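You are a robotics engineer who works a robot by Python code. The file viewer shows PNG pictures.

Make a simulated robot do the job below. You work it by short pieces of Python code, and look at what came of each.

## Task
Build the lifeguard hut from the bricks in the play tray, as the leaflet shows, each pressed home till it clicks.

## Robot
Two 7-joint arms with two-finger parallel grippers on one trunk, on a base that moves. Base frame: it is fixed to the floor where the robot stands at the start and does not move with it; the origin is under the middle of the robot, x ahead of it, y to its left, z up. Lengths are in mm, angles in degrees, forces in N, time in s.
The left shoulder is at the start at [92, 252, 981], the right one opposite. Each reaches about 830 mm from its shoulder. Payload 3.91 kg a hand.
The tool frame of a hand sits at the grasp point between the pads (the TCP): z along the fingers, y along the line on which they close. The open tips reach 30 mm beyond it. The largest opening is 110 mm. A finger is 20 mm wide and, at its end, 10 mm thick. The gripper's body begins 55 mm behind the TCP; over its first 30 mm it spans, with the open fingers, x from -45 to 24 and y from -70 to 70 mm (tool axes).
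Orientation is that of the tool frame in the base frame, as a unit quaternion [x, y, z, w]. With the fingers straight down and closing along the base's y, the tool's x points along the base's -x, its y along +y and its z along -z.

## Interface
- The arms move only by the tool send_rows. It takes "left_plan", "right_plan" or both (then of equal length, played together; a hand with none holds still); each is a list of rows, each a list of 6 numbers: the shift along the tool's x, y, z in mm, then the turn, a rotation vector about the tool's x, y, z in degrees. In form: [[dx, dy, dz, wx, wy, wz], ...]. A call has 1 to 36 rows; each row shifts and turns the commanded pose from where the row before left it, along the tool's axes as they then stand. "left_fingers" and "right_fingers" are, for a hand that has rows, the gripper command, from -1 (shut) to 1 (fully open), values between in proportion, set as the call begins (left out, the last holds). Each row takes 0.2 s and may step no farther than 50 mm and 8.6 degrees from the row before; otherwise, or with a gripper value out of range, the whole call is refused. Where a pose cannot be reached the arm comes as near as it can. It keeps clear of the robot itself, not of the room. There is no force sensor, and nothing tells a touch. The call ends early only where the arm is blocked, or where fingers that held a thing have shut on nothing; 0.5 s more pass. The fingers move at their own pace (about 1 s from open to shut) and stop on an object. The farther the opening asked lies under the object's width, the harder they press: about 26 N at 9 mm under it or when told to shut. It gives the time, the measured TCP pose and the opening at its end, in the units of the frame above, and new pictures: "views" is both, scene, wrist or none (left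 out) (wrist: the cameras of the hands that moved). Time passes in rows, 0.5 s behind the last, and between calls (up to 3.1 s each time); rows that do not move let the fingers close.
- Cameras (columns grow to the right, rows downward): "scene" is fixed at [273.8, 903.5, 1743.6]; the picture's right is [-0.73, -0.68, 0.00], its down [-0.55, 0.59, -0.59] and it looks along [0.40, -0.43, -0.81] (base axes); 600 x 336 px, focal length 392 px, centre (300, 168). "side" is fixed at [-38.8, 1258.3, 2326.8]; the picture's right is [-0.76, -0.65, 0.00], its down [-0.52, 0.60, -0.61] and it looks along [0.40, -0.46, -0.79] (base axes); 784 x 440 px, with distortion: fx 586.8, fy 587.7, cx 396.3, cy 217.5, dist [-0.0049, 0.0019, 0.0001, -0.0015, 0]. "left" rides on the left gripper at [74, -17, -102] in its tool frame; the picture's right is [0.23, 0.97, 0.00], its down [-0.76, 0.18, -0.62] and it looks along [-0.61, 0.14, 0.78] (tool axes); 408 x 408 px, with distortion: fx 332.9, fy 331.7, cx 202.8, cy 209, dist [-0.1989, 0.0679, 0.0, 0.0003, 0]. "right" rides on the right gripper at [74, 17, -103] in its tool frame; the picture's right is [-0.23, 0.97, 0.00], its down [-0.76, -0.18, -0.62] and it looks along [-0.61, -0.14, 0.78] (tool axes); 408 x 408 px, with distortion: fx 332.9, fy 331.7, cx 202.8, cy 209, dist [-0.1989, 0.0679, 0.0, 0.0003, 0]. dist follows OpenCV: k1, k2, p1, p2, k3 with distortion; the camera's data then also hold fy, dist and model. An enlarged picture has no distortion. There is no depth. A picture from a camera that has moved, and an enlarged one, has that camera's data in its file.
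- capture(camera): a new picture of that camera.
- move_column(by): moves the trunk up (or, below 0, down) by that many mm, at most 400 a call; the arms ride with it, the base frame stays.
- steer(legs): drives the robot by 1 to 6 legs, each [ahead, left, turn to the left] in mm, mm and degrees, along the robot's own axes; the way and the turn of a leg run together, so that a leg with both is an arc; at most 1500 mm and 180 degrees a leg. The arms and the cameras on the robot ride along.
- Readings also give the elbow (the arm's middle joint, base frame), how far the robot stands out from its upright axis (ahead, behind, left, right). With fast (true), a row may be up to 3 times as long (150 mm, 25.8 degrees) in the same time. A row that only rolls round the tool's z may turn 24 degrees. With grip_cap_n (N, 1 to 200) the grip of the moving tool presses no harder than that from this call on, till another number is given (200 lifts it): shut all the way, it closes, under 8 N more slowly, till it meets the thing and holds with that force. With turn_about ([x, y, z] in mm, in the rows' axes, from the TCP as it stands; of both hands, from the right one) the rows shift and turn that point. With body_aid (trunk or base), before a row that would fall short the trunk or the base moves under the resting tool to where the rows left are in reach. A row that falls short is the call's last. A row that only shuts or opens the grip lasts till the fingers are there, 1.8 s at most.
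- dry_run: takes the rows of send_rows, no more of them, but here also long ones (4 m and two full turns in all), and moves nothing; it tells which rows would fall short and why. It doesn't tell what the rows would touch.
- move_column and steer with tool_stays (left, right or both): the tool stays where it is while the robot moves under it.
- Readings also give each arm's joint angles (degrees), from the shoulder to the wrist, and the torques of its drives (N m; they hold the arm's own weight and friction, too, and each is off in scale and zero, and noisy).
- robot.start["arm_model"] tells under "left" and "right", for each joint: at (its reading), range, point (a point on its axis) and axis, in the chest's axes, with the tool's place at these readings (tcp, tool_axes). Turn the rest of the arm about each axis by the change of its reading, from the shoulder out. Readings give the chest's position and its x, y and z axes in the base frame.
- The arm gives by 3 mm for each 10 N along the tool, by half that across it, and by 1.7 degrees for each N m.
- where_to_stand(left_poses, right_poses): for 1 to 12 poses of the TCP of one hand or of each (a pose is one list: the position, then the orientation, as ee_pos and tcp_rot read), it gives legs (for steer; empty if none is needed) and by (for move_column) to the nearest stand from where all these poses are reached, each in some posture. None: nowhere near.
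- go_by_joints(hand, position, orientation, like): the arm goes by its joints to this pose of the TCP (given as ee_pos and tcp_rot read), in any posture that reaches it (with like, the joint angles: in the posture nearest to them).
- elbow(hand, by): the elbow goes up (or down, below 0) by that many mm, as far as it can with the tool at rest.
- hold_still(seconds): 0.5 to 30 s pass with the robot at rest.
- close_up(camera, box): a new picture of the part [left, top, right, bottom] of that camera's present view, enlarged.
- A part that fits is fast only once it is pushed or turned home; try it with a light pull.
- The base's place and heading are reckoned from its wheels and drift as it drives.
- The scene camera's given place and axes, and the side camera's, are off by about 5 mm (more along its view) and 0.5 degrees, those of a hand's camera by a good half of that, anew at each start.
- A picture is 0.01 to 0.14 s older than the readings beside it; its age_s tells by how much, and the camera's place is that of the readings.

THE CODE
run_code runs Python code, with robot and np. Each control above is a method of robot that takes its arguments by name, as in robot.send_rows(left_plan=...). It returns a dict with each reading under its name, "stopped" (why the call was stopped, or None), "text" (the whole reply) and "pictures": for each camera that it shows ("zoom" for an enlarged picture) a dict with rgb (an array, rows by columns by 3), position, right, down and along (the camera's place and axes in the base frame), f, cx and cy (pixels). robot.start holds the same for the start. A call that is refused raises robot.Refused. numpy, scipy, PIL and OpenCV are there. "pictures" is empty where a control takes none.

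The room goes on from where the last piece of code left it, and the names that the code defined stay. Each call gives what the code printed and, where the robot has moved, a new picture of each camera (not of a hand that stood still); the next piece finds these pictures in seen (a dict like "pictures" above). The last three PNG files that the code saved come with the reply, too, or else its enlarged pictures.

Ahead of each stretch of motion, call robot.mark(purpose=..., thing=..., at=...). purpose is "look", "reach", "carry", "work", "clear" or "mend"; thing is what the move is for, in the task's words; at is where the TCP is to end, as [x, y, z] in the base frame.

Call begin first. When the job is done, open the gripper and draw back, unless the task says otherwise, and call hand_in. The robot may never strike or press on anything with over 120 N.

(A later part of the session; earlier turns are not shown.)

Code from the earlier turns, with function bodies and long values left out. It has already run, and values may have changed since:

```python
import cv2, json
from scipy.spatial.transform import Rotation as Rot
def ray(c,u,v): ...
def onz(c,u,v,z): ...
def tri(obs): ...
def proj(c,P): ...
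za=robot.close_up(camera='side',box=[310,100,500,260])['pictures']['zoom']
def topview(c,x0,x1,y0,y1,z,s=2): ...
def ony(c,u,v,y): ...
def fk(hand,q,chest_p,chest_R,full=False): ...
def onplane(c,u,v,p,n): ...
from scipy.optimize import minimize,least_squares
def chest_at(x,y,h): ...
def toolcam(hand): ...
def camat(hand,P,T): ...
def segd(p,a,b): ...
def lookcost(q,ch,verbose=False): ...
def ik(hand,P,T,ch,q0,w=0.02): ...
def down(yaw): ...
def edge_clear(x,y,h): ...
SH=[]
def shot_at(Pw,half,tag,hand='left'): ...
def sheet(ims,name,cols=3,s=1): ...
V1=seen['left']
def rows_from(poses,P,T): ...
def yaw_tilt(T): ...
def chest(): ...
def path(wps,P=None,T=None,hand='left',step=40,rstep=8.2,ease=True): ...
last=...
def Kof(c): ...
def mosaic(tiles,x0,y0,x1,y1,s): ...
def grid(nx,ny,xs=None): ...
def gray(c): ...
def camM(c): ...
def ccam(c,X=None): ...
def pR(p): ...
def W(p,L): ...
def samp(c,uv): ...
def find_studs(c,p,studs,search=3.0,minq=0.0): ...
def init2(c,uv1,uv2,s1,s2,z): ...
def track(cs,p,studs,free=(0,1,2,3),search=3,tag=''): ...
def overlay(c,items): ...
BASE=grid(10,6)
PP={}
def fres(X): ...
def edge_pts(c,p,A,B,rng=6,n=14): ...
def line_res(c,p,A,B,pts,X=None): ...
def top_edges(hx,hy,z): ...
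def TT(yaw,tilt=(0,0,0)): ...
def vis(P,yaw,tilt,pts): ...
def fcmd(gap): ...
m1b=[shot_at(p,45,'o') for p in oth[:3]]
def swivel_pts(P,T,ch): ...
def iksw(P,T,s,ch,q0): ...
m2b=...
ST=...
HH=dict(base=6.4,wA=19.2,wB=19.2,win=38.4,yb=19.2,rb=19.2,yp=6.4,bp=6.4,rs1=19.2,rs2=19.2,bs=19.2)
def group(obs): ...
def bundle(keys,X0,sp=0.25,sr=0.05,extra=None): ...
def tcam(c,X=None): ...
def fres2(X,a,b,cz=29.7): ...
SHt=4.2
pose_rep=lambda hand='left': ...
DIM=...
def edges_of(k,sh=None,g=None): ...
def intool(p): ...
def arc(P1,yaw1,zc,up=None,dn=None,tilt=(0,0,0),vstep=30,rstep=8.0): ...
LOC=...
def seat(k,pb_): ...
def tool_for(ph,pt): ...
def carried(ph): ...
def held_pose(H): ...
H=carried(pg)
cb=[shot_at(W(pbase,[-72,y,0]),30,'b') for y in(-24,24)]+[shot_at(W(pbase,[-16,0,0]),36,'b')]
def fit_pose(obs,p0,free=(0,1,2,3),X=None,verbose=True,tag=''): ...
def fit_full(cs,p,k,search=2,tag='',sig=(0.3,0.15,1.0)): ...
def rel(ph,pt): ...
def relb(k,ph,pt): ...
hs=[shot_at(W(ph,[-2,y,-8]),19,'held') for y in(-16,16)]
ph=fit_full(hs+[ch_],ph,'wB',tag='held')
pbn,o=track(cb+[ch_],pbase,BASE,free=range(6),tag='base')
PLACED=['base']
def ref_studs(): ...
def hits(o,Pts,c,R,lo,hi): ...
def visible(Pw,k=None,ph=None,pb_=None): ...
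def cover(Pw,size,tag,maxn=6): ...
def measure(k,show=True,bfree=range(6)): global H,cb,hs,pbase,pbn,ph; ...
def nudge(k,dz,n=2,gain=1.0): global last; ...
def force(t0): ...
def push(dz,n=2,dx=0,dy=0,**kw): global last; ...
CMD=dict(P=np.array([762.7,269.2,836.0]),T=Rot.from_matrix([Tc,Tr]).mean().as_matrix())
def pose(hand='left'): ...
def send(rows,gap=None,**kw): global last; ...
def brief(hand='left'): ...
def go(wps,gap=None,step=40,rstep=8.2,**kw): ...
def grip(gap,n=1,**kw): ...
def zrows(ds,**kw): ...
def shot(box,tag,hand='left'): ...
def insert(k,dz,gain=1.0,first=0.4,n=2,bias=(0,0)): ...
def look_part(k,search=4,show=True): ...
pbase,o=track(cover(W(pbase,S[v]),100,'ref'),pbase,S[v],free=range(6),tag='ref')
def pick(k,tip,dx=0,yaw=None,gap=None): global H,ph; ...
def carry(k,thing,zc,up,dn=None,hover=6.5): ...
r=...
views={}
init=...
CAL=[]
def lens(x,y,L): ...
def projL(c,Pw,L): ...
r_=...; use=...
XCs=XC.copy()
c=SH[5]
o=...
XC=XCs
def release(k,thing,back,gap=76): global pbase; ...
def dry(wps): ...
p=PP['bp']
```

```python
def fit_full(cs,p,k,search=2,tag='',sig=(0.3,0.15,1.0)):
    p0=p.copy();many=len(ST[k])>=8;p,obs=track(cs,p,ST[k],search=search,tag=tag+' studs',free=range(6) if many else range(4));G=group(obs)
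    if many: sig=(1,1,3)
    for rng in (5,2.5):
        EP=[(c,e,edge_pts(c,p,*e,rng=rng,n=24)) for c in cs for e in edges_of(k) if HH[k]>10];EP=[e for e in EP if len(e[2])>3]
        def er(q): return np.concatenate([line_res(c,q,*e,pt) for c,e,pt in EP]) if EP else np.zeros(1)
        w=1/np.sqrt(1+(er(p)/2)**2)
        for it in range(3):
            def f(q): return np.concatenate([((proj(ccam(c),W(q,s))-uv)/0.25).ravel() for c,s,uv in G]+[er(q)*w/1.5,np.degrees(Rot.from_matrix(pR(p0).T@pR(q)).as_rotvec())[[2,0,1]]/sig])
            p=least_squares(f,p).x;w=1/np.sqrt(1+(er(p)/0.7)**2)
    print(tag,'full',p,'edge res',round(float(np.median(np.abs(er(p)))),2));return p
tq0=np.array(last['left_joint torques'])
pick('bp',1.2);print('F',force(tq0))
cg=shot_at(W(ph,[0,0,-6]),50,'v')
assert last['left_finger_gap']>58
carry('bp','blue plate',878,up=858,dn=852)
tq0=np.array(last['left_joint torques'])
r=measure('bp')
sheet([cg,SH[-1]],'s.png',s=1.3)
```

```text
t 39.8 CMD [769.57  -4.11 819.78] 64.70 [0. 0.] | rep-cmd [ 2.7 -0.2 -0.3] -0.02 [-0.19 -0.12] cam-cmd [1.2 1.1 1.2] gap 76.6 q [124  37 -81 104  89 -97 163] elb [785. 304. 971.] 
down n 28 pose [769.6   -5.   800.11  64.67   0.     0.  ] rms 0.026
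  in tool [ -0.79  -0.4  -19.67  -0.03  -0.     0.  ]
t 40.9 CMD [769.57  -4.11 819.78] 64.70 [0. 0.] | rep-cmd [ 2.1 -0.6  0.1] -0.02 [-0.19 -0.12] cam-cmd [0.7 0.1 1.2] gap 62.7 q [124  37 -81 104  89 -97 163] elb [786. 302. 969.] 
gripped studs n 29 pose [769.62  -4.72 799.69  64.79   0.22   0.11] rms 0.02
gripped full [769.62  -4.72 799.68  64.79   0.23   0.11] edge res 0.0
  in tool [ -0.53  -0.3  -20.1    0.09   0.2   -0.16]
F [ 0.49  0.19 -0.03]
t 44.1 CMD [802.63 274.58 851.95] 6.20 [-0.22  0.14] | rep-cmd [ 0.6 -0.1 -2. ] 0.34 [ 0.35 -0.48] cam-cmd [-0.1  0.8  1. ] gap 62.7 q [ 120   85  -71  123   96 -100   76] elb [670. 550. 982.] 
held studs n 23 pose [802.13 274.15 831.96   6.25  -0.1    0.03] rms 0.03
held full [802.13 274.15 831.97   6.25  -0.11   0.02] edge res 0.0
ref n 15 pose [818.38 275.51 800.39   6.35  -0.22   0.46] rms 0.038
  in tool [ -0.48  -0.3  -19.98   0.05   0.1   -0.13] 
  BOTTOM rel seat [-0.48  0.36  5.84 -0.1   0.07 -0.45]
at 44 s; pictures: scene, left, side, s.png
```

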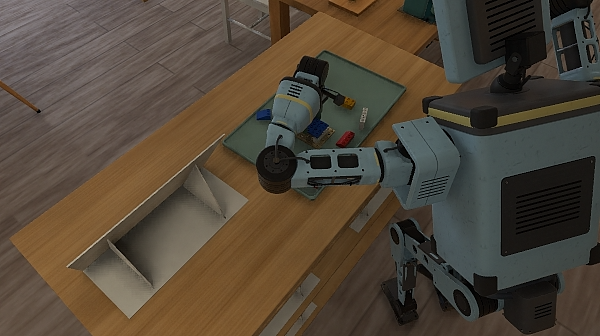

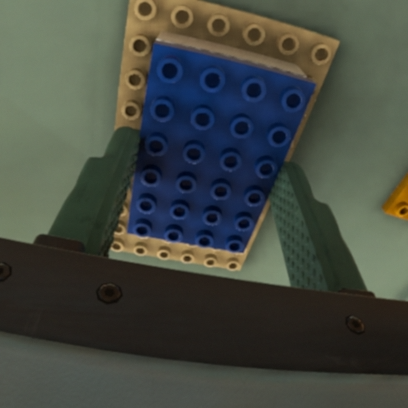

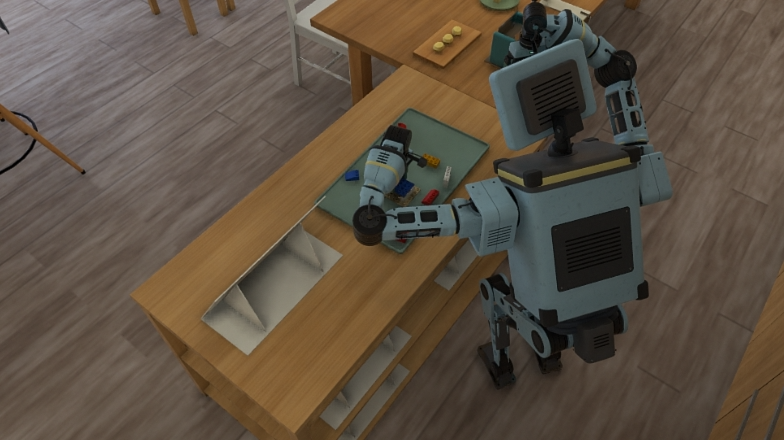

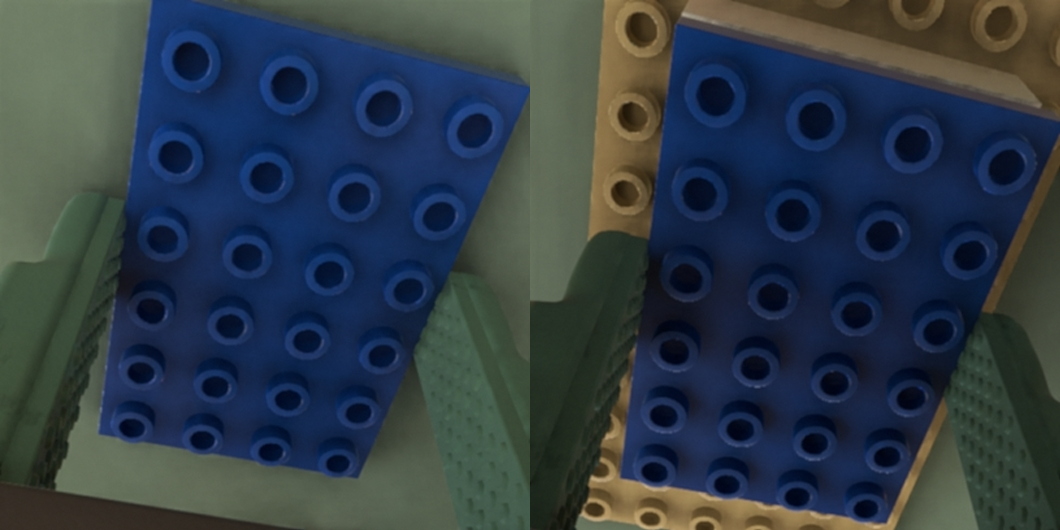

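```python
robot.mark(purpose='work',thing='blue plate',at=(CMD['P']-[0,0,6]).tolist())
insert('bp',1.0,first=0.6,bias=(0.15,0.05))
r=measure('bp',show=False)
if r[2]<3.3 and np.abs(r[:2]).max()<0.8:
    zrows([3,3,2.5])
    r=measure('bp')
```

```text
row [-0.87 -0.27  0.61  0.07  0.45 -0.11]
t 45.0 CMD [803.49 274.38 847.1 ] 6.30 [-0.33  0.58] | rep-cmd [0.1 0.8 0.9] 0.12 [-0.01 -0.6 ] cam-cmd [0.5 0.8 3. ] gap 62.7 q [119  86 -71 123  96 -99  76] elb [668. 548. 984.] 
F [-0.8   0.06  5.45]
held studs n 23 pose [802.84 273.91 827.12   6.35  -0.26   0.44] rms 0.029
held full [802.84 273.92 827.11   6.35  -0.25   0.43] edge res 0.0
ref n 6 pose [818.43 275.6  798.17   6.37   0.01   0.56] rms 0.027
  in tool [ -0.48  -0.3  -19.99   0.04   0.07  -0.16] 
  BOTTOM rel seat [ 0.07  0.05  3.19 -0.02 -0.27 -0.1 ]
t 45.9 CMD [803.49 274.38 838.6 ] 6.30 [-0.33  0.58] | rep-cmd [0.6 0.8 7.8] 0.23 [ 0.14 -1.17] cam-cmd [0.1 1.9 8.1] gap 62.8 q [119  86 -71 123  95 -99  76] elb [672. 548. 983.] 
F [-0.53  0.87 16.9 ]
held studs n 23 pose [802.85 273.92 818.6    6.35  -0.26   0.43] rms 0.03
held full [802.85 273.92 818.6    6.35  -0.25   0.42] edge res 0.0
ref n 6 pose [817.98 275.51 799.59   6.41   2.36  -5.6 ] rms 0.052
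  in tool [ -0.47  -0.29 -20.01   0.05   0.07  -0.17] 
  BOTTOM rel seat [ 1.64  0.35 -5.09 -0.06 -1.93  6.28]
at 46 s; pictures: scene, left, side, s.png
```

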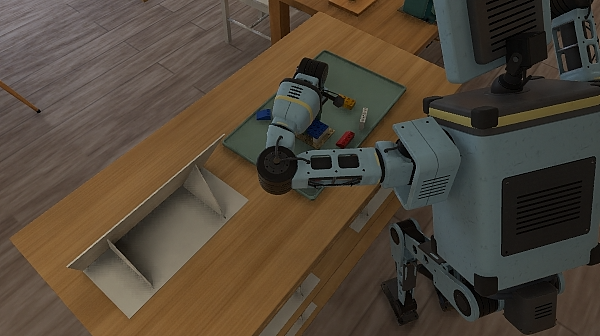

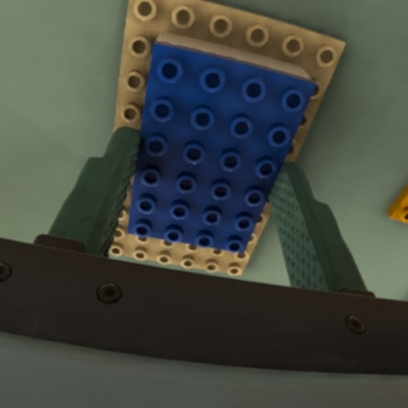

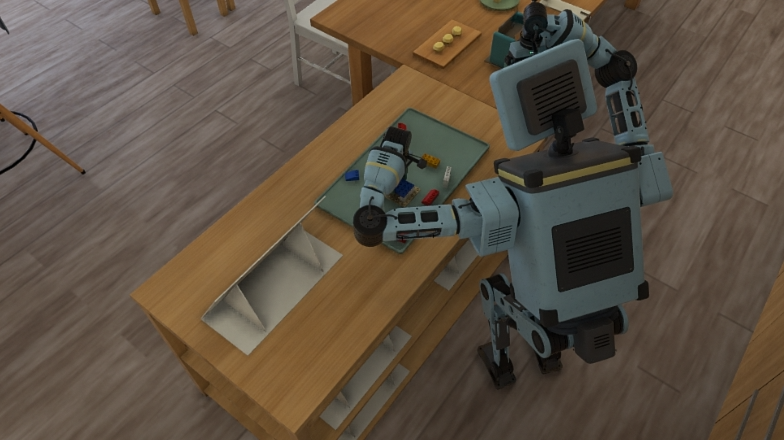

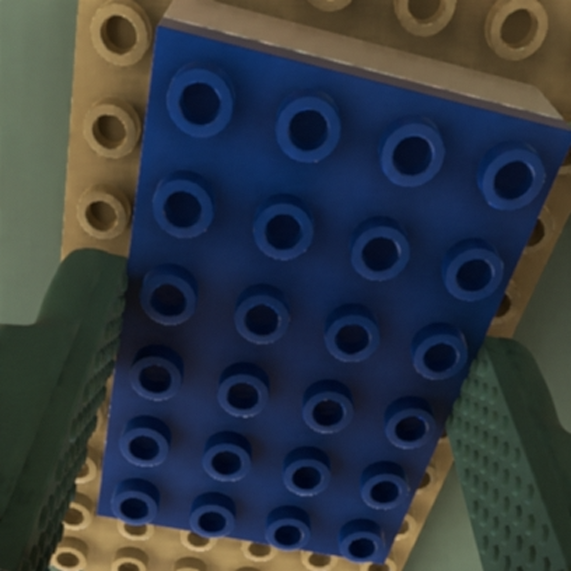

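```python
pbase=np.array([818.38,275.51,800.0,6.35,0,0])
def measure(k,show=True,dz=None,bfree=range(6)):
    global ph,pbn,pbase,H,hs,cb
    ph=held_pose(H);sw=W(ph,ST[k]);v=visible(sw)
    hs=cover(np.vstack([sw[v],W(ph,[[-DIM[k][0],y*DIM[k][1],-SHt-HH[k]] for y in(-.7,0,.7)])]),84,'held')
    ph=fit_full(hs,ph,k,tag='held');H=carried(ph)
    p0=pbase if dz is None else np.r_[W(ph,-np.array(LOC[k])-[0,0,dz]),ph[3:]]
    S=ref_studs();v=visible(W(p0,S),k,ph,p0);cb=cover(W(p0,S[v]),96,'ref',maxn=8)
    pbn,o=track(cb,p0,S[v],free=bfree,tag='ref')
    if dz is None: pbase=pbn.copy()
    r=relb(k,ph,seat(k,pbn));print('  in tool',intool(ph),'\n  BOTTOM rel seat',r)
    if show: sheet([shot_at(W(ph,[-4-max(0,DIM[k][0]-24),0,-14]),50,'v')],'s.png',s=1.4)
    return r
r=measure('bp',dz=0.5)
```

```text
held studs n 23 pose [802.85 273.92 818.6    6.35  -0.26   0.44] rms 0.031
held full [802.85 273.92 818.6    6.35  -0.25   0.43] edge res 0.0
ref n 6 pose [818.22 275.66 791.79   6.34  -0.33   1.17] rms 0.028
  in tool [ -0.47  -0.29 -20.01   0.05   0.06  -0.16] 
  BOTTOM rel seat [ 0.12 -0.13  0.88  0.01 -0.   -0.75]
at 46 s; pictures: s.png
```

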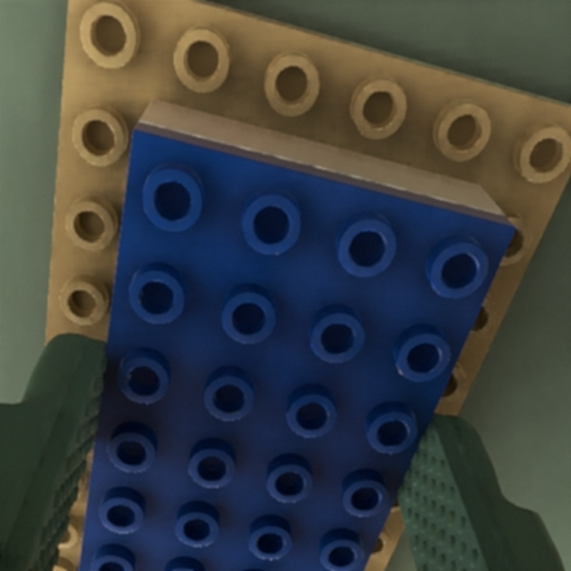

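```python
zrows([2.5,2.5])
r=measure('bp',dz=0.2,show=False)
S=ref_studs();v=visible(W(pbn,S),'bp',ph,pbn);print(v.sum(),len(cb),[len(find_studs(c,pbn,S[v],0)) for c in cb])
sheet([overlay(c,[(pbn,S[v],None)]) for c in cb],'s.png',cols=3)
```

```text
t 46.5 CMD [803.49 274.38 833.6 ] 6.30 [-0.33  0.58] | rep-cmd [ 0.9  0.5 11.1] 0.12 [ 0.02 -1.06] cam-cmd [-0.5  1.1 13.9] gap 62.8 q [119  86 -71 123  95 -99  76] elb [672. 548. 983.] 
F [-0.79  2.23 27.6 ]
held studs n 22 pose [802.87 273.89 813.74   6.34  -0.16   0.79] rms 0.028
held full [802.87 273.89 813.74   6.34  -0.17   0.78] edge res 0.0
ref n 7 pose [818.26 275.62 788.1    6.36  -0.3    0.9 ] rms 0.026
  in tool [ -0.46  -0.33 -19.87   0.03   0.19   0.18] 
  BOTTOM rel seat [ 0.12 -0.08 -0.21 -0.03  0.12 -0.13]
8 3 [3, 3, 2]
at 47 s; pictures: scene, side, s.png
```

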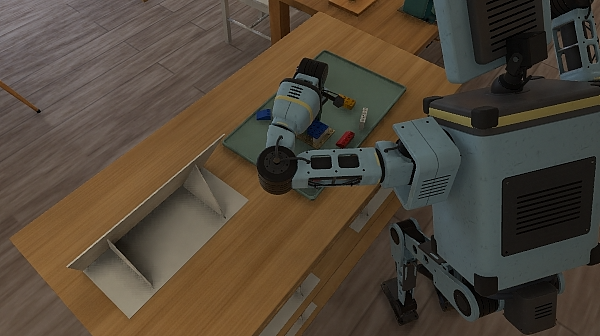

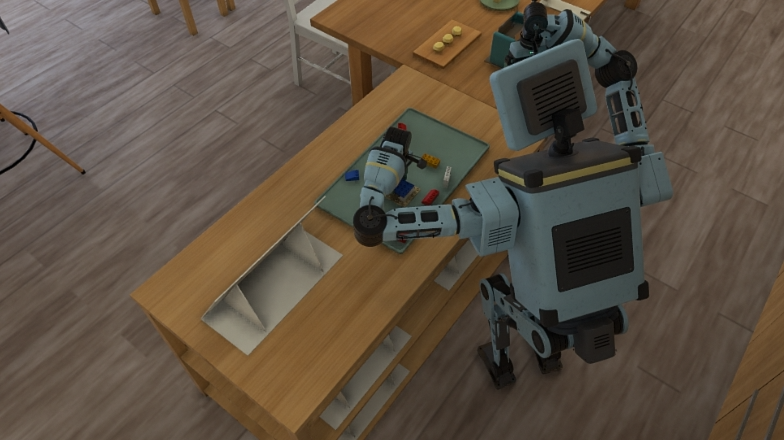

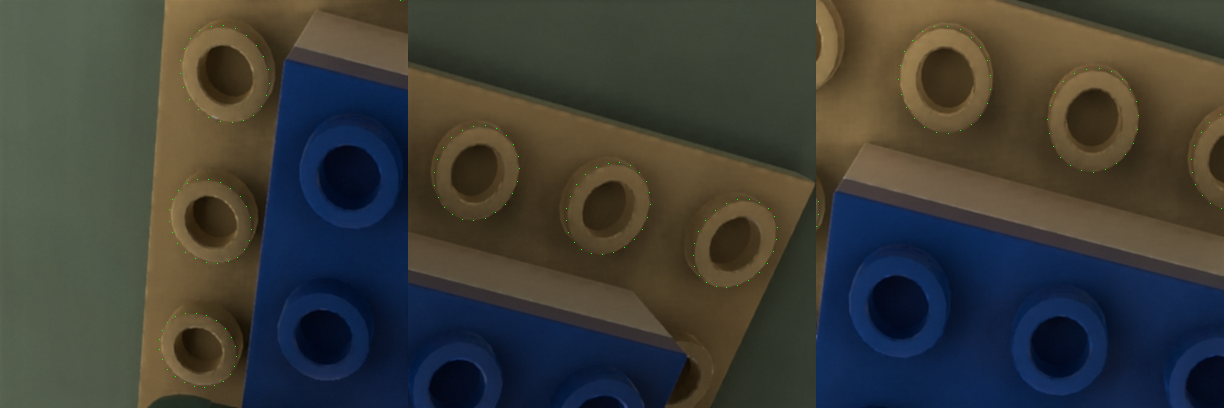

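```python
def visible(Pw,k=None,ph=None,pb_=None):
    P,T=pose();cam=ccam(camat('left',P,T));o=cam['position'];g=last['left_finger_gap']/2+0.5;ok=np.ones(len(Pw),bool)
    for dlt in ([3.5,0,0],[-3.5,0,0],[0,3.5,0],[0,-3.5,0]):
        Q=Pw+dlt
        ok&=~hits(o,Q,P,T,[-10.5,g,-60],[10.5,g+14,30.5])&~hits(o,Q,P,T,[-10.5,-g-14,-60],[10.5,-g,30.5])
        if k: ok&=~hits(o,Q,ph[:3],pR(ph),[-DIM[k][0],-DIM[k][1],-SHt-HH[k]],[DIM[k][0],DIM[k][1],-3.5])
        if pb_ is not None:
            for j in PLACED[1:]:
                if j!=k: ok&=~hits(o,Q,W(pb_,LOC[j]),pR(pb_),[-DIM[j][0],-DIM[j][1],-SHt-HH[j]],[DIM[j][0],DIM[j][1],-3.5])
        uv=proj(cam,Q);ok&=(uv[:,0]>1)&(uv[:,0]<407)&(uv[:,1]>0)&(uv[:,1]<np.interp(uv[:,0],[0,200,408],[238,272,298]))
    return ok
def fromtop(col,row,z): return onz(za,*proj(za,[1100-row/1.5,550-col/1.5,800])[0],z)
off=np.mean([W(PP['base'],[72,40,0])-fromtop(348,309,801),W(PP['base'],[72,-40,0])-fromtop(469,294,801)],0);print('off',off)
a,b=fromtop(360,206,814)+off,fromtop(376,188,814)+off;y=np.degrees(np.arctan2(*(a-b)[1::-1]))-90
p=np.array([0,0,0,y,0,0.]);p[:3]=(a+b)/2-W(p,[-16,0,0]);p[2]=812.3;PP['bs']=p;print('bs',p)
print('rs2 studs',fromtop(742,178,814)+off,fromtop(797,128,814)+off,W(PP['rs2'],grid(2,4,[0])))
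zrows([1.5,-6,-6,-3.4])
r=measure('bp',dz=0,show=False)
if r[2]<0.2:
    release('bp','blue plate',1.5)
    robot.mark(purpose='reach',thing='blue ramp brick',at=[p[0],p[1],826])
    wp=arc([p[0],p[1],853],p[3],873,up=864,dn=862)
    i=next(i for i,w in enumerate(wp) if w[0][2]>862);print(i,len(wp))
    go(wp[:i+1]);go(wp[i+1:],gap=46)
    pn=look_part('bs',search=6)
```

```text
off [-7.58  5.89  0.32]
bs [962.42 331.2  812.3   48.37   0.     0.  ]
rs2 studs [964.33  72.2  814.32] [997.36  35.87 814.32] [[1000.8    40.14  815.5 ]
 [ 989.81   51.77  815.5 ]
 [ 978.82   63.4   815.5 ]
 [ 967.83   75.03  815.5 ]]
t 47.6 CMD [803.49 274.38 847.5 ] 6.30 [-0.33  0.58] | rep-cmd [ 0.4  0.2 -0.1] 0.23 [-0.02 -0.49] cam-cmd [0.5 1.8 1.8] gap 62.9 q [119  86 -71 123  96 -99  76] elb [669. 548. 983.] 
F [ 0.26 -0.12 -1.55]
held studs n 23 pose [802.89 273.9  827.68   6.33  -0.08   0.87] rms 0.033
held full [802.89 273.9  827.68   6.33  -0.09   0.86] edge res 0.0
ref n 13 pose [818.23 275.64 802.     6.38  -0.1    1.05] rms 0.024
  in tool [ -0.43  -0.31 -19.83   0.03   0.28   0.25] 
  BOTTOM rel seat [ 0.13 -0.01 -0.21 -0.05 -0.01 -0.19]
t 48.1 CMD [803.49 274.38 846.  ] 6.30 [-0.33  0.58] | rep-cmd [ 1.3  0.6 -0.6] 0.23 [-0.01 -0.6 ] cam-cmd [-0.2  1.6  1.5] gap 62.9 q [118  86 -71 123  96 -99  76] elb [670. 548. 984.] 
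F [-0.07 -0.46 -0.2 ]
t 48.7 CMD [803.49 274.38 846.  ] 6.30 [-0.33  0.58] | rep-cmd [ 1.3  0.7 -0.5] 0.23 [-0.01 -0.6 ] cam-cmd [-0.2  1.6  1.6] gap 75.6 q [118  86 -71 123  96 -99  76] elb [670. 548. 984.] 
1 9
t 49.6 CMD [810.33 276.82 868.04] 8.11 [-0.32  0.56] | rep-cmd [0.3 2.  1. ] 0.15 [-0.03 -0.47] cam-cmd [-1.6  0.3  0.6] gap 75.6 q [ 120   85  -69  121   97 -103   77] elb [672. 546. 986.] 
t 51.3 CMD [962.42 331.2  853.  ] 48.37 [0. 0.] | rep-cmd [-0.5  0.5  0.6] 0.15 [-0.06 -0.15] cam-cmd [-1.4  2.1  2.1] gap 45.9 q [ 122   75  -73   84   87 -102   89] elb [708. 502. 982.] 
bs n 2 pose [962.63 331.55 810.75  46.54   0.     0.  ] rms 0.0
  shift [ 0.21  0.34 -1.55 -1.83]
at 51 s; pictures: scene, left, side, s.png
```

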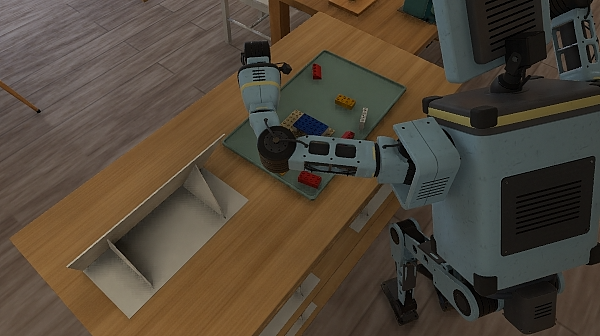

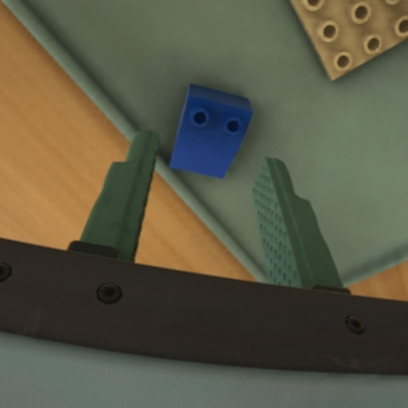

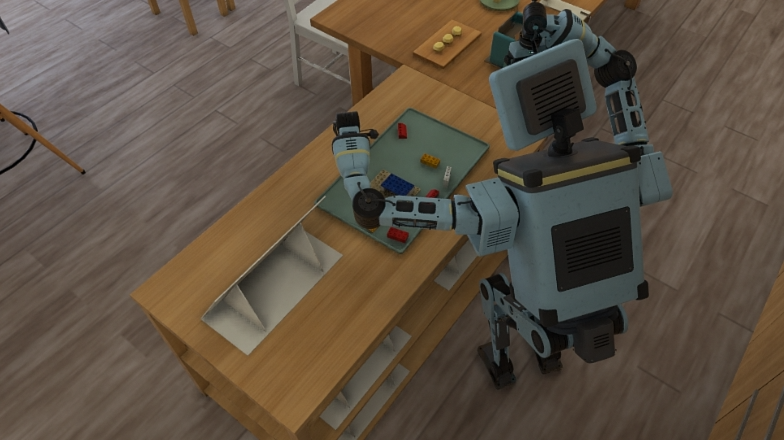

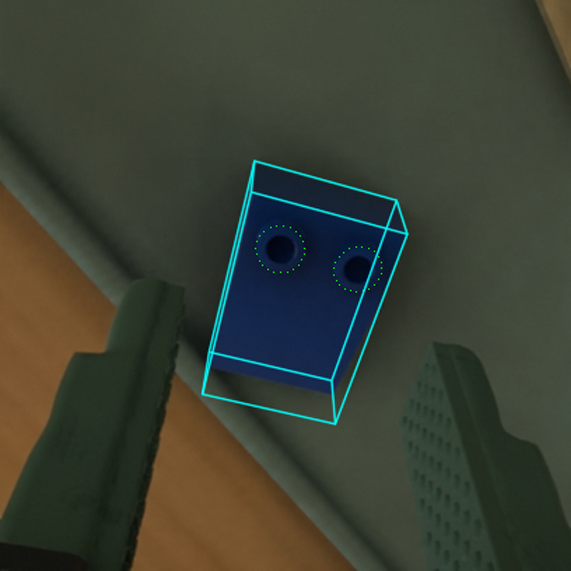

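```python
def localview(c,p,z,R=70,s=4):
    xs=np.arange(R,-R,-1/s);X,Y=np.meshgrid(xs,xs,indexing='ij')
    uv=(proj(ccam(c),W(p,np.stack([X.ravel(),Y.ravel(),np.full(X.size,z)],1)))-0.5).astype(np.float32)
    return cv2.remap(c['rgb'],uv[:,0].reshape(X.shape),uv[:,1].reshape(X.shape),cv2.INTER_CUBIC)
def footprint(c,k,tip,gap,dx=0,p=None,R=70,s=4):
    p=PP[k] if p is None else p;im=np.clip(localview(c,p,-SHt-HH[k]+tip,R,s)*1.6,0,255).astype(np.uint8)
    for sg in(-1,1):
        cv2.rectangle(im,(int((R-sg*gap/2)*s),int((R-dx-10)*s)),(int((R-sg*(gap/2+10))*s),int((R-dx+10)*s)),(255,255,0),1)
    return im
c=shot_at(PP['bs'][:3]-[0,0,12],75,'v')
c1=shot_at(W(PP['bs'],[-16,0,-6]),19,'v');c2=shot_at(W(PP['bs'],[0,0,-12]),32,'v')
p=fit_full([c1],PP['bs'],'bs',tag='bs',sig=(2,0.2,0.2))
sheet([footprint(c,'bs',7,46),c1,c2],'s.png')
print(pR(p).T@(onplane(ccam(SH[-4]),270/1.4,381/1.4,W(p,[23.8,0,0]),pR(p)[:,0])-p[:3]))
```

```text
bs studs n 2 pose [962.64 331.6  810.64  46.52   0.     0.  ] rms 0.0
bs full [962.64 331.62 810.56  46.54  -0.16   0.16] edge res 0.8
[ 23.8   -0.3  -15.86]
at 51 s; pictures: s.png
```

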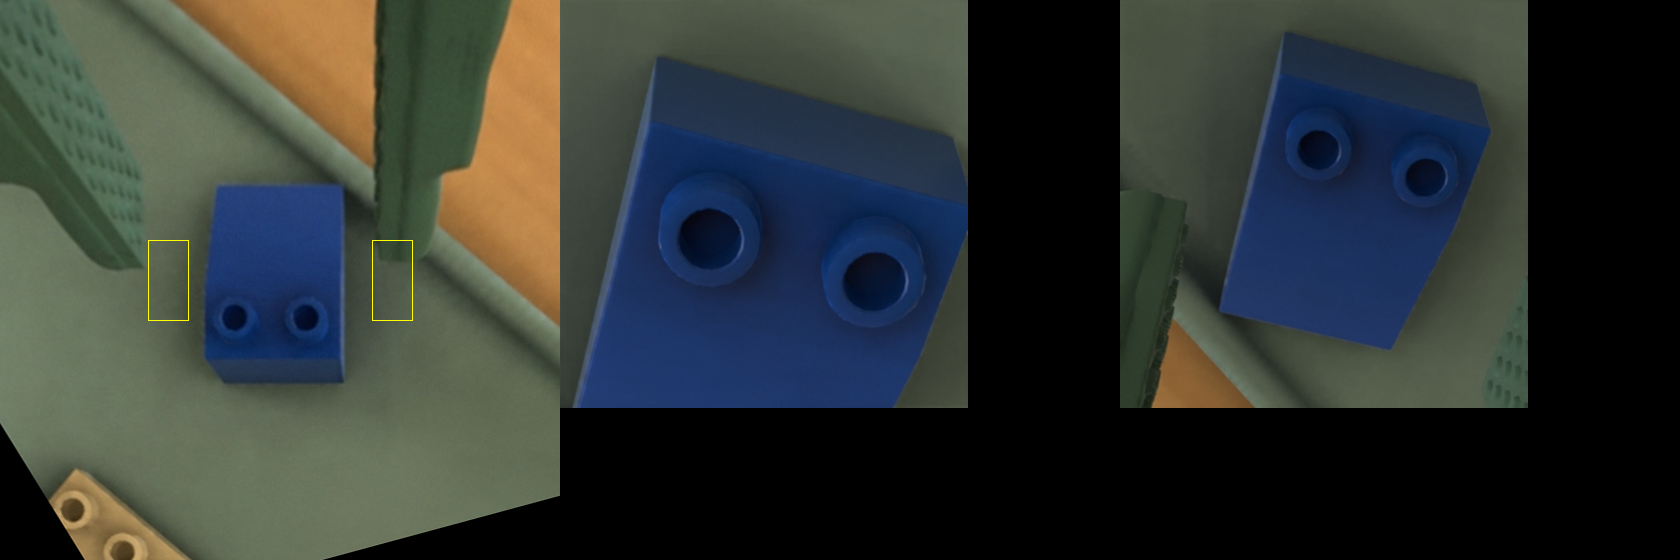

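```python
def carry(k,thing,zc,up,dn=None,hover=6.5,dx=0):
    pt=seat(k,np.r_[pbase[:4],-0.05,0.35]);pt[:3]=W(pt,[dx,0,hover]);P2,y2,t2=tool_for(held_pose(H),pt)
    robot.mark(purpose='carry',thing=thing,at=(P2-[dx,0,hover]).tolist())
    go(arc(P2,y2,zc,up=up,dn=P2[2]+8 if dn is None else dn,tilt=t2))
PP['bs'][4:]=[-0.05,0.2];PP['bs'][2]+=0.3
tq0=np.array(last['left_joint torques'])
pick('bs',7.2,dx=-2,gap=41);print('F',force(tq0))
cg=shot_at(W(ph,[0,0,-6]),50,'v')
assert last['left_finger_gap']>27
carry('bs','blue ramp brick',866,up=850,dn=863,hover=7,dx=3.2)
tq0=np.array(last['left_joint torques'])
r=measure('bs')
sheet([cg,SH[-1]],'s.png',s=1.3)
```

```text
t 52.1 CMD [961.31 330.11 824.85] 46.54 [0. 0.] | rep-cmd [-0.4  0.7  1.7] 0.49 [-0.01 -0.26] cam-cmd [-0.1  1.9  2.4] gap 40.5 q [119  75 -74  85  87 -98  88] elb [711. 505. 977.] 
down n 2 pose [962.49 331.51 811.36  46.29  -0.05   0.2 ] rms 0.0
  in tool [  1.83   0.11 -13.49  -0.25   0.11   0.17]
t 52.7 CMD [961.31 330.11 824.85] 46.54 [0. 0.] | rep-cmd [-0.5  0.7  1.7] 0.49 [-0.01 -0.26] cam-cmd [-0.2  1.9  2.5] gap 30.5 q [119  75 -74  85  87 -98  88] elb [711. 505. 977.] 
gripped studs n 2 pose [962.78 331.2  811.69  46.43  -0.05   0.2 ] rms 0.0
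gripped full [962.83 331.29 811.45  46.43  -0.27   0.41] edge res 0.3
  in tool [  1.91  -0.29 -13.41  -0.11   0.12   0.48]
F [ 0.19 -0.35 -0.02]
t 55.1 CMD [875.42 282.18 837.74] 6.46 [-0.11 -0.14] | rep-cmd [ 1.1 -0.3 -1. ] 0.08 [ 0.25 -0.2 ] cam-cmd [-1.2 -0.6  2.2] gap 30.5 q [122  80 -76 108  92 -99  66] elb [694. 524. 977.] 
held studs n 2 pose [877.35 282.07 824.45   6.32  -0.05   0.35] rms 0.0
held full [877.44 282.11 824.32   6.34  -0.02   0.29] edge res 1.38
ref n 23 pose [818.99 276.73 799.67   6.47  -0.29   0.13] rms 0.013
  in tool [  1.97  -0.27 -13.42  -0.12   0.14   0.41] 
  BOTTOM rel seat [ 2.56 -1.25  5.61 -0.14  0.29  0.13]
at 55 s; pictures: scene, left, side, s.png
```

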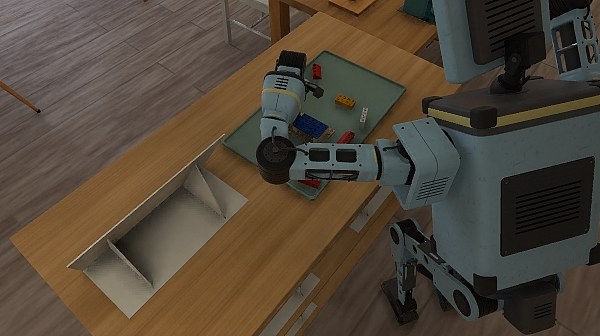

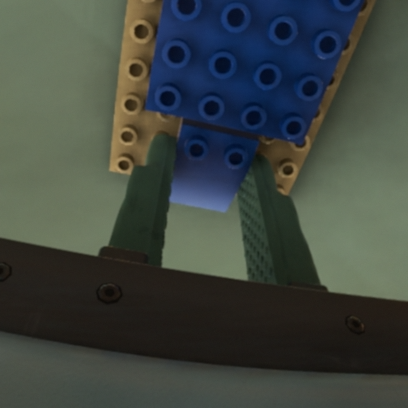

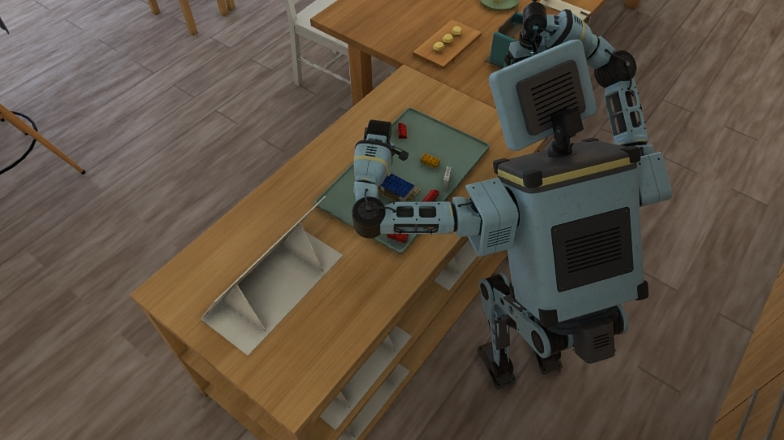

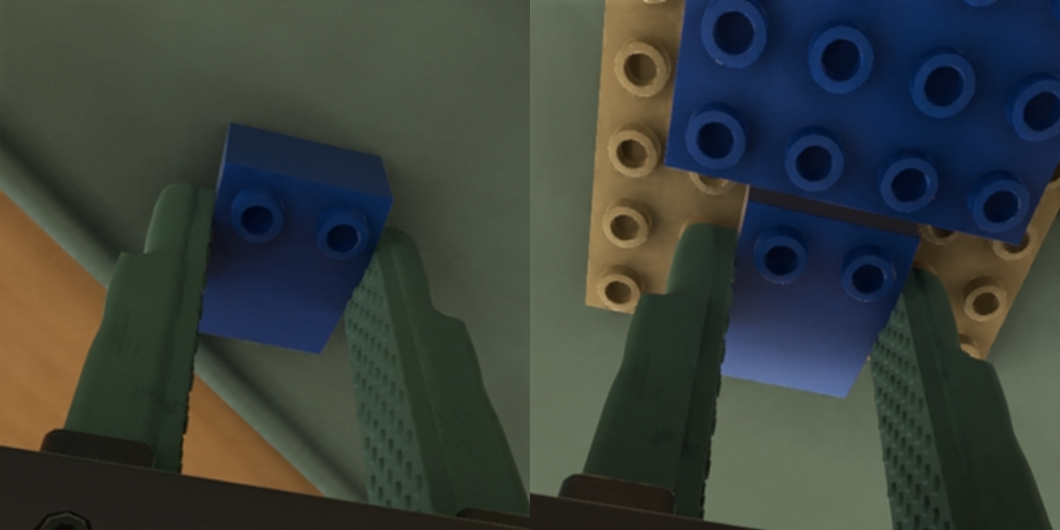

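```python
_eo=edges_of
edges_of=lambda k,sh=None,g=None:[] if k=='bs' else _eo(k,sh,g)
robot.mark(purpose='work',thing='blue ramp brick',at=(CMD['P']+[-2.4,1,-5.6]).tolist())
insert('bs',1.0,first=0.3,bias=(0.2,0.0))
r=measure('bs',show=False,dz=3)
if r[2]<3.5 and np.abs(r[:2]).max()<0.8:
    zrows([4,4,4.5])
    r=measure('bs',dz=0)
```

```text
row [ 2.44  1.42  0.3   0.28 -0.12 -0.14]
t 55.9 CMD [872.82 283.3  833.12] 6.59 [-0.38 -0.29] | rep-cmd [-0.5 -0.8  2.6] 0.06 [ 0.08 -0.41] cam-cmd [-1.1  1.   4. ] gap 30.5 q [121  81 -76 109  92 -98  66] elb [687. 530. 977.] 
F [ 0.9  -0.46  4.66]
held studs n 2 pose [874.78 283.13 819.89   6.5   -0.29   0.13] rms 0.0
held full [874.78 283.13 819.89   6.49  -0.29   0.13] edge res 0.0
ref n 20 pose [819.17 276.58 797.91   6.57  -0.18   0.33] rms 0.015
  in tool [  1.87  -0.29 -13.24  -0.1    0.14   0.41] 
  BOTTOM rel seat [-0.06  0.04  3.12 -0.07 -0.13 -0.19]
t 56.8 CMD [872.82 283.3  820.62] 6.59 [-0.38 -0.29] | rep-cmd [-1.  -0.4 11.3] 0.06 [ 0.1  -0.76] cam-cmd [-0.7 -0.2 12.8] gap 30.5 q [121  81 -76 109  91 -97  66] elb [687. 531. 980.] 
F [ 0.16  1.8  21.32]
held studs n 2 pose [874.86 283.14 807.33   6.44  -0.29   0.13] rms 0.0
held full [874.86 283.14 807.32   6.45  -0.28   0.13] edge res 0.0
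ref n 20 pose [819.18 276.62 788.85   6.55  -0.13   0.73] rms 0.014
  in tool [  1.95  -0.29 -13.31  -0.14   0.14   0.41] 
  BOTTOM rel seat [ 0.05  0.02 -0.   -0.1  -0.22 -0.57]
at 57 s; pictures: scene, left, side, s.png
```

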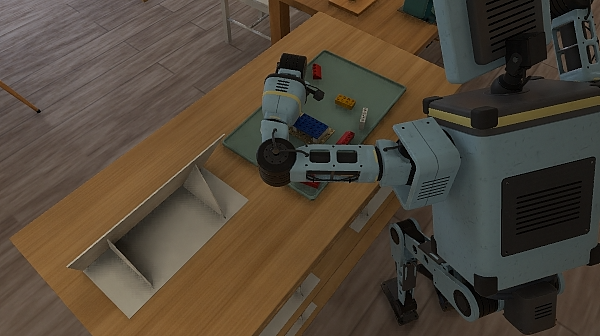

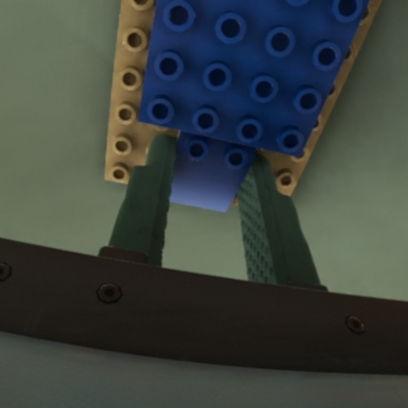

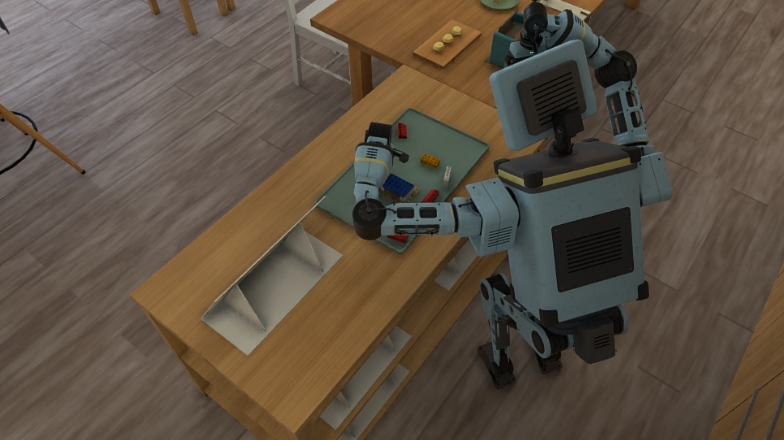

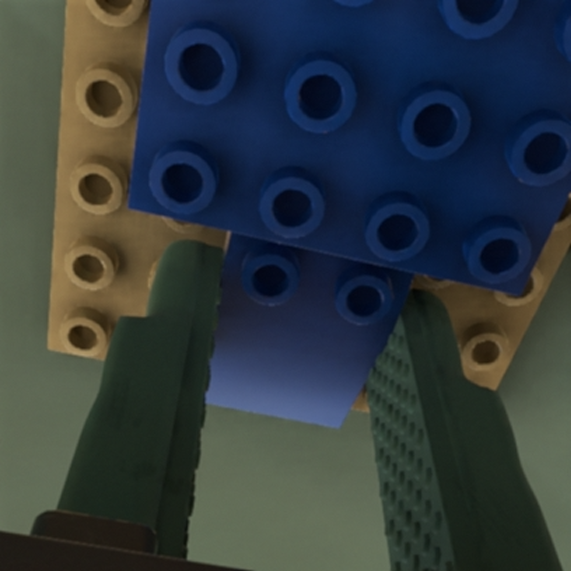

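```python
zrows([2.5,-6,-6,-3.3])
r=measure('bs',dz=0,show=False)
print(PP['rb'],PP['yp'])
crb=[c for c in SH if c['tag']=='rb'][0]
sheet([footprint(m1b[1],'rb',8,74),footprint(m2b[1],'rb',8,74),footprint(m1b[2],'yp',1.2,76)],'s.png')
p=PP['rb'].copy();p[3]-=180;p[2]=812.9;PP['rb']=p
wp=arc([p[0],p[1],853],p[3],878,up=862,dn=864)
dry(wp+[((p[0],p[1],827),p[3])])
```

```text
t 58.0 CMD [872.82 283.3  833.42] 6.59 [-0.38 -0.29] | rep-cmd [ 1.2  0.7 -0.1] -0.17 [ 0.08 -0.53] cam-cmd [-1.1  0.4  1.5] gap 30.5 q [121  81 -75 109  91 -98  66] elb [687. 531. 980.] 
F [ 0.56 -0.21 -1.65]
held studs n 2 pose [874.98 282.97 820.73   6.08  -0.28   0.13] rms 0.0
held full [874.99 283.   820.71   6.15  -0.24   0.13] edge res 0.0
ref n 20 pose [819.03 276.7  802.18   6.5   -0.14   0.69] rms 0.015
  in tool [  2.07  -0.46 -12.73  -0.44   0.18   0.41] 
  BOTTOM rel seat [ 0.31 -0.17  0.01 -0.35 -0.16 -0.54]
[675.18 419.   814.23 109.05   0.01   0.02] [778.75 431.49 801.39  92.33   0.01   0.02]
dry: every row is in reach
at 58 s; pictures: scene, side, s.png
```

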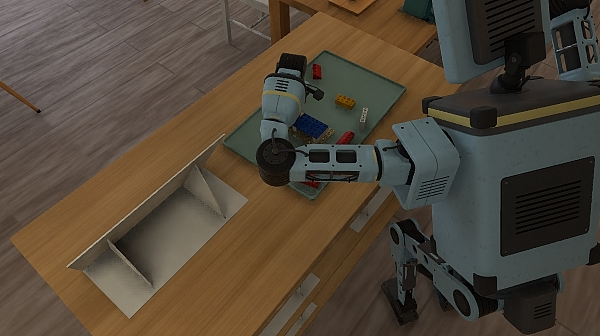

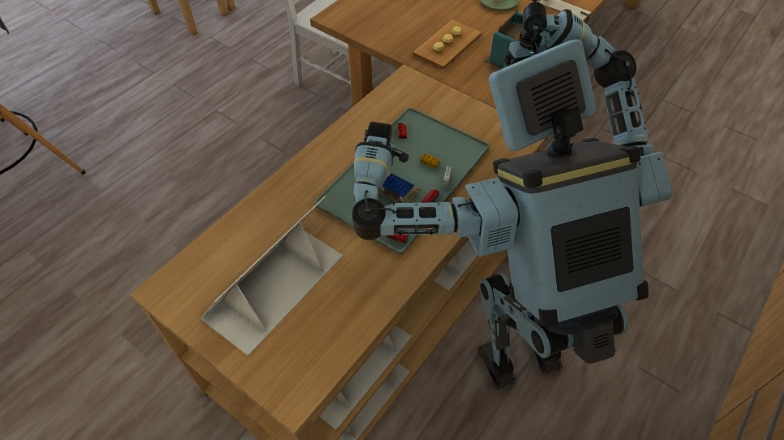

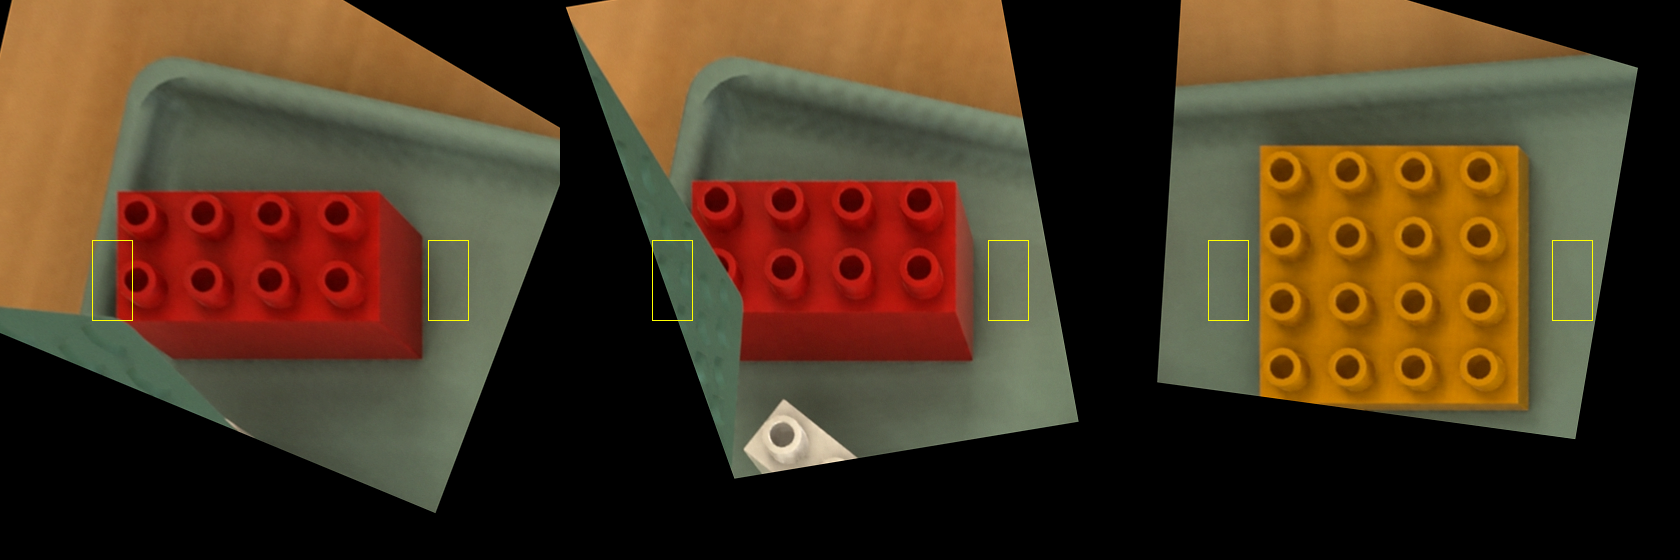

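```python
release('bs','blue ramp brick',2.0,gap=42);pbase=np.r_[pbn[:2],799.8,pbn[3],0,0.3]
robot.mark(purpose='reach',thing='red 2x4 brick',at=[p[0],p[1],830])
wp=arc([p[0],p[1],853],p[3],878,up=862,dn=864)
i=next(i for i,w in enumerate(wp) if w[0][2]>855)
go(wp[:i+1],gap=74)
# picture on the way out: ramp against the deck
pr=seat('bs',pbase);c1=shot_at(W(pr,[-16,0,-3]),19,'v');c2=shot_at(W(pr,[0,0,-10]),42,'v')
pr,o=track([c1],pr,ST['bs'],tag='ramp');S=ref_studs();v=visible(W(pbase,S),pb_=pbase)
pq,o=track(cover(W(pbase,S[v]),96,'ref'),pbase,S[v],free=range(6),tag='ref');print(relb('bs',pr,seat('bs',pq)))
im1=overlay(c2,[(seat('bs',pq),ST['bs'],(23.85,15.85,-SHt-12,-SHt-19.2))])
go(wp[i+1:])
pn=look_part('rb',search=5,show=False)
c=shot_at(pn[:3]-[0,0,12],75,'v')
sheet([im1,c2,footprint(c,'rb',8,74)[::-1,::-1]],'s.png')
```

```text
t 58.6 CMD [872.82 283.3  831.42] 6.59 [-0.38 -0.29] | rep-cmd [ 1.6 -0.5 -1.1] -0.17 [ 0.08 -0.53] cam-cmd [1.1 1.8 3.6] gap 30.5 q [120  81 -76 109  91 -97  66] elb [687. 531. 980.] 
F [ 0.15 -0.12 -0.11]
t 59.2 CMD [872.82 283.3  831.42] 6.59 [-0.38 -0.29] | rep-cmd [ 1.6 -0.5 -1. ] 0.06 [ 0.08 -0.53] cam-cmd [1.1 1.7 3.7] gap 41.5 q [120  81 -76 109  91 -97  66] elb [687. 531. 980.] 
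t 60.1 CMD [872.82 283.3  855.58] 6.59 [-0.38 -0.29] | rep-cmd [ 0.2 -0.6  0.7] -0.06 [ 0.08 -0.53] cam-cmd [-1.1  0.7  3.3] gap 73.6 q [ 122   80  -73  108   93 -101   66] elb [691. 528. 981.] 
ramp n 2 pose [876.23 282.8  818.15   6.51   0.     0.3 ] rms 0.0
ref n 32 pose [820.39 276.42 799.52   6.5   -0.04   0.45] rms 0.025
[ 0.11  0.03 -0.13  0.    0.03 -0.16]
t 62.8 CMD [675.18 419.   853.  ] -70.95 [0. 0.] | rep-cmd [ 0.  -1.9 -1.2] -0.08 [ 0.08 -0.48] cam-cmd [-2.1 -1.   1.6] gap 73.6 q [122 126 -73 143 102 -96 -22] elb [ 450.  625. 1004.] 
rb n 9 pose [675.08 420.84 813.12 -70.63   0.     0.  ] rms 0.022
  shift [-0.1   1.83  0.22  0.33]
at 63 s; pictures: scene, left, side, s.png
```

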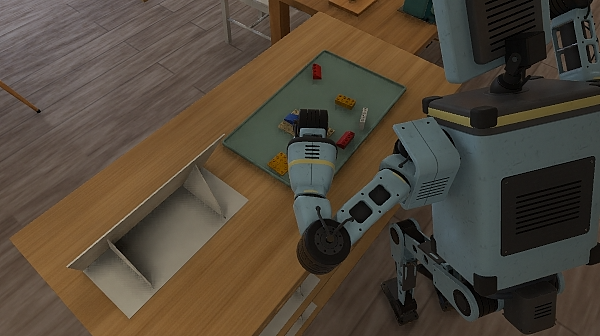

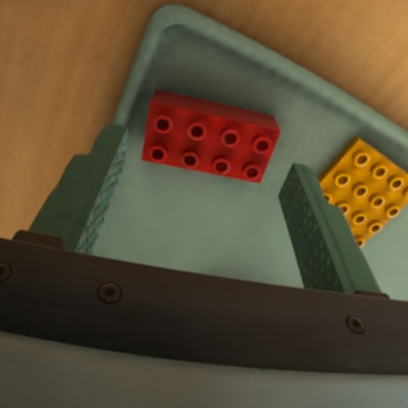

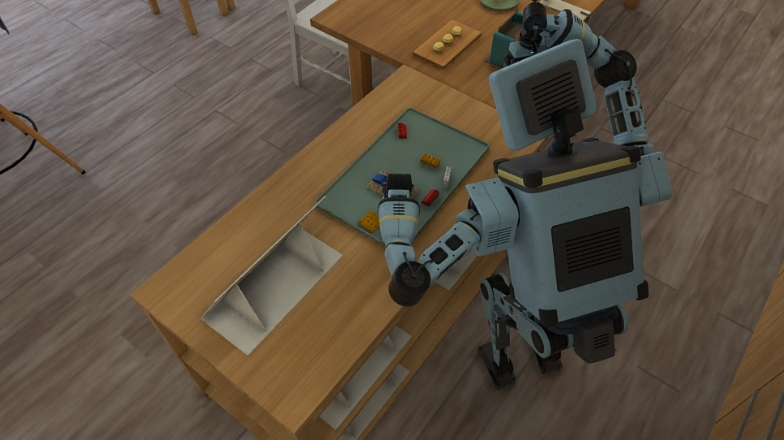

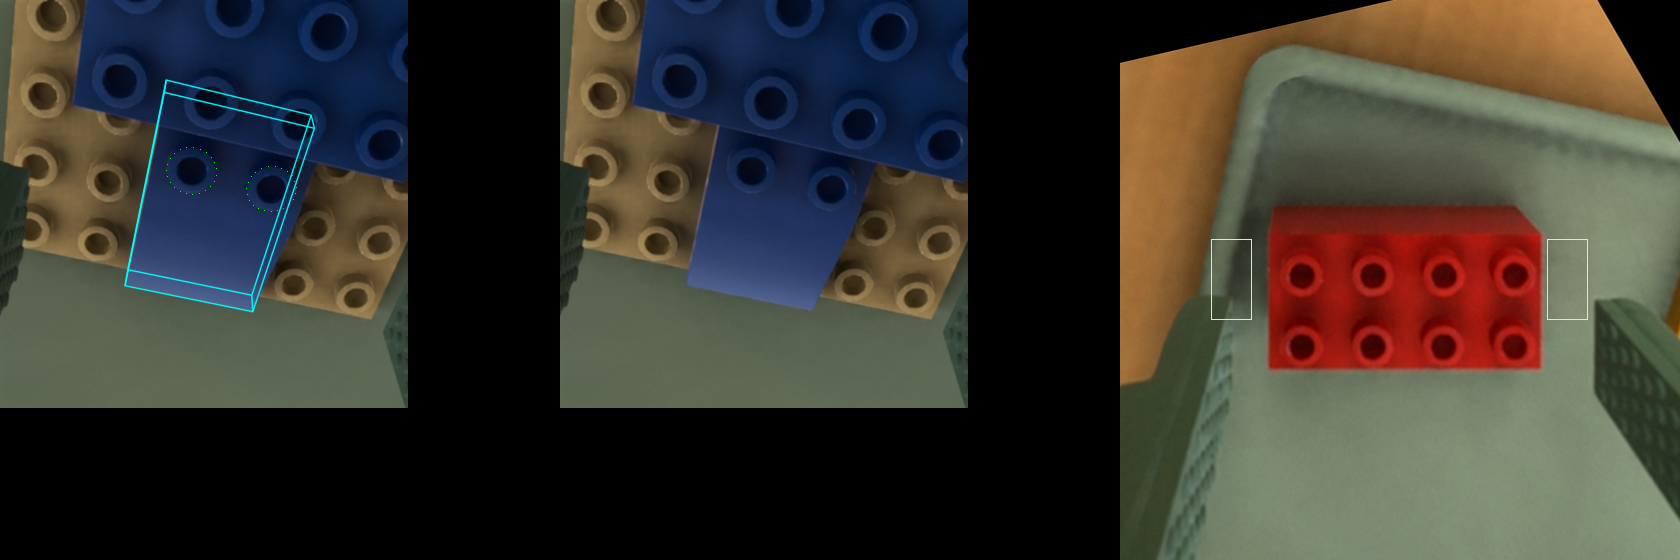

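```python
pbase=np.array([819.3,276.4,799.7,6.5,0,0.3])
tq0=np.array(last['left_joint torques'])
pick('rb',10.3);print('F',force(tq0))
cg=shot_at(W(ph,[0,0,-6]),50,'v')
assert last['left_finger_gap']>58
carry('rb','red 2x4 brick',884,up=866,dn=876,hover=7)
tq0=np.array(last['left_joint torques'])
r=measure('rb')
sheet([cg,SH[-1]],'s.png',s=1.3)
```

```text
t 63.7 CMD [675.08 420.84 830.02] -70.63 [0. 0.] | rep-cmd [ 0.5 -1.9 -1.9] 0.00 [ 0.08 -0.48] cam-cmd [-0.4  0.7 -0.9] gap 73.6 q [121 127 -78 144  98 -91 -22] elb [ 450.  629. 1004.] 
down n 8 pose [675.3  420.11 813.57 -70.82   0.     0.  ] rms 0.031
  in tool [  0.76  -0.04 -16.45  -0.2    0.     0.  ]
t 64.6 CMD [675.08 420.84 830.02] -70.63 [0. 0.] | rep-cmd [ 0.6 -1.9 -2. ] 0.00 [ 0.08 -0.48] cam-cmd [-0.3  0.7 -1. ] gap 62.5 q [121 127 -78 144  98 -91 -22] elb [ 450.  629. 1004.] 
gripped studs n 8 pose [675.09 420.57 814.   -70.93  -0.48   0.39] rms 0.006
gripped full [675.09 420.57 814.   -70.92  -0.46   0.39] edge res 0.11
  in tool [  0.25  -0.08 -16.03  -0.3   -0.52  -0.31]
F [ 0.48  0.75 -2.57]
t 68.1 CMD [771.87 270.94 867.83] 6.80 [0.43 0.71] | rep-cmd [ 0.6 -0.5  0.5] 0.20 [-0.   -0.23] cam-cmd [-0.8  0.2  1.7] gap 62.5 q [ 110   86  -58  128  100 -104   82] elb [670. 549. 982.] 
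held studs n 10 pose [771.96 270.94 851.87   6.36  -0.04   0.26] rms 0.029
held full [771.96 270.94 851.87   6.38  -0.06   0.37] edge res 0.7
ref n 26 pose [819.26 276.54 799.65   6.23   0.3    0.52] rms 0.031
  in tool [  0.28  -0.16 -15.96  -0.42  -0.53  -0.28] 
  BOTTOM rel seat [-0.02 -0.26  7.02  0.14 -0.37 -0.1 ]
at 68 s; pictures: scene, left, side, s.png
```

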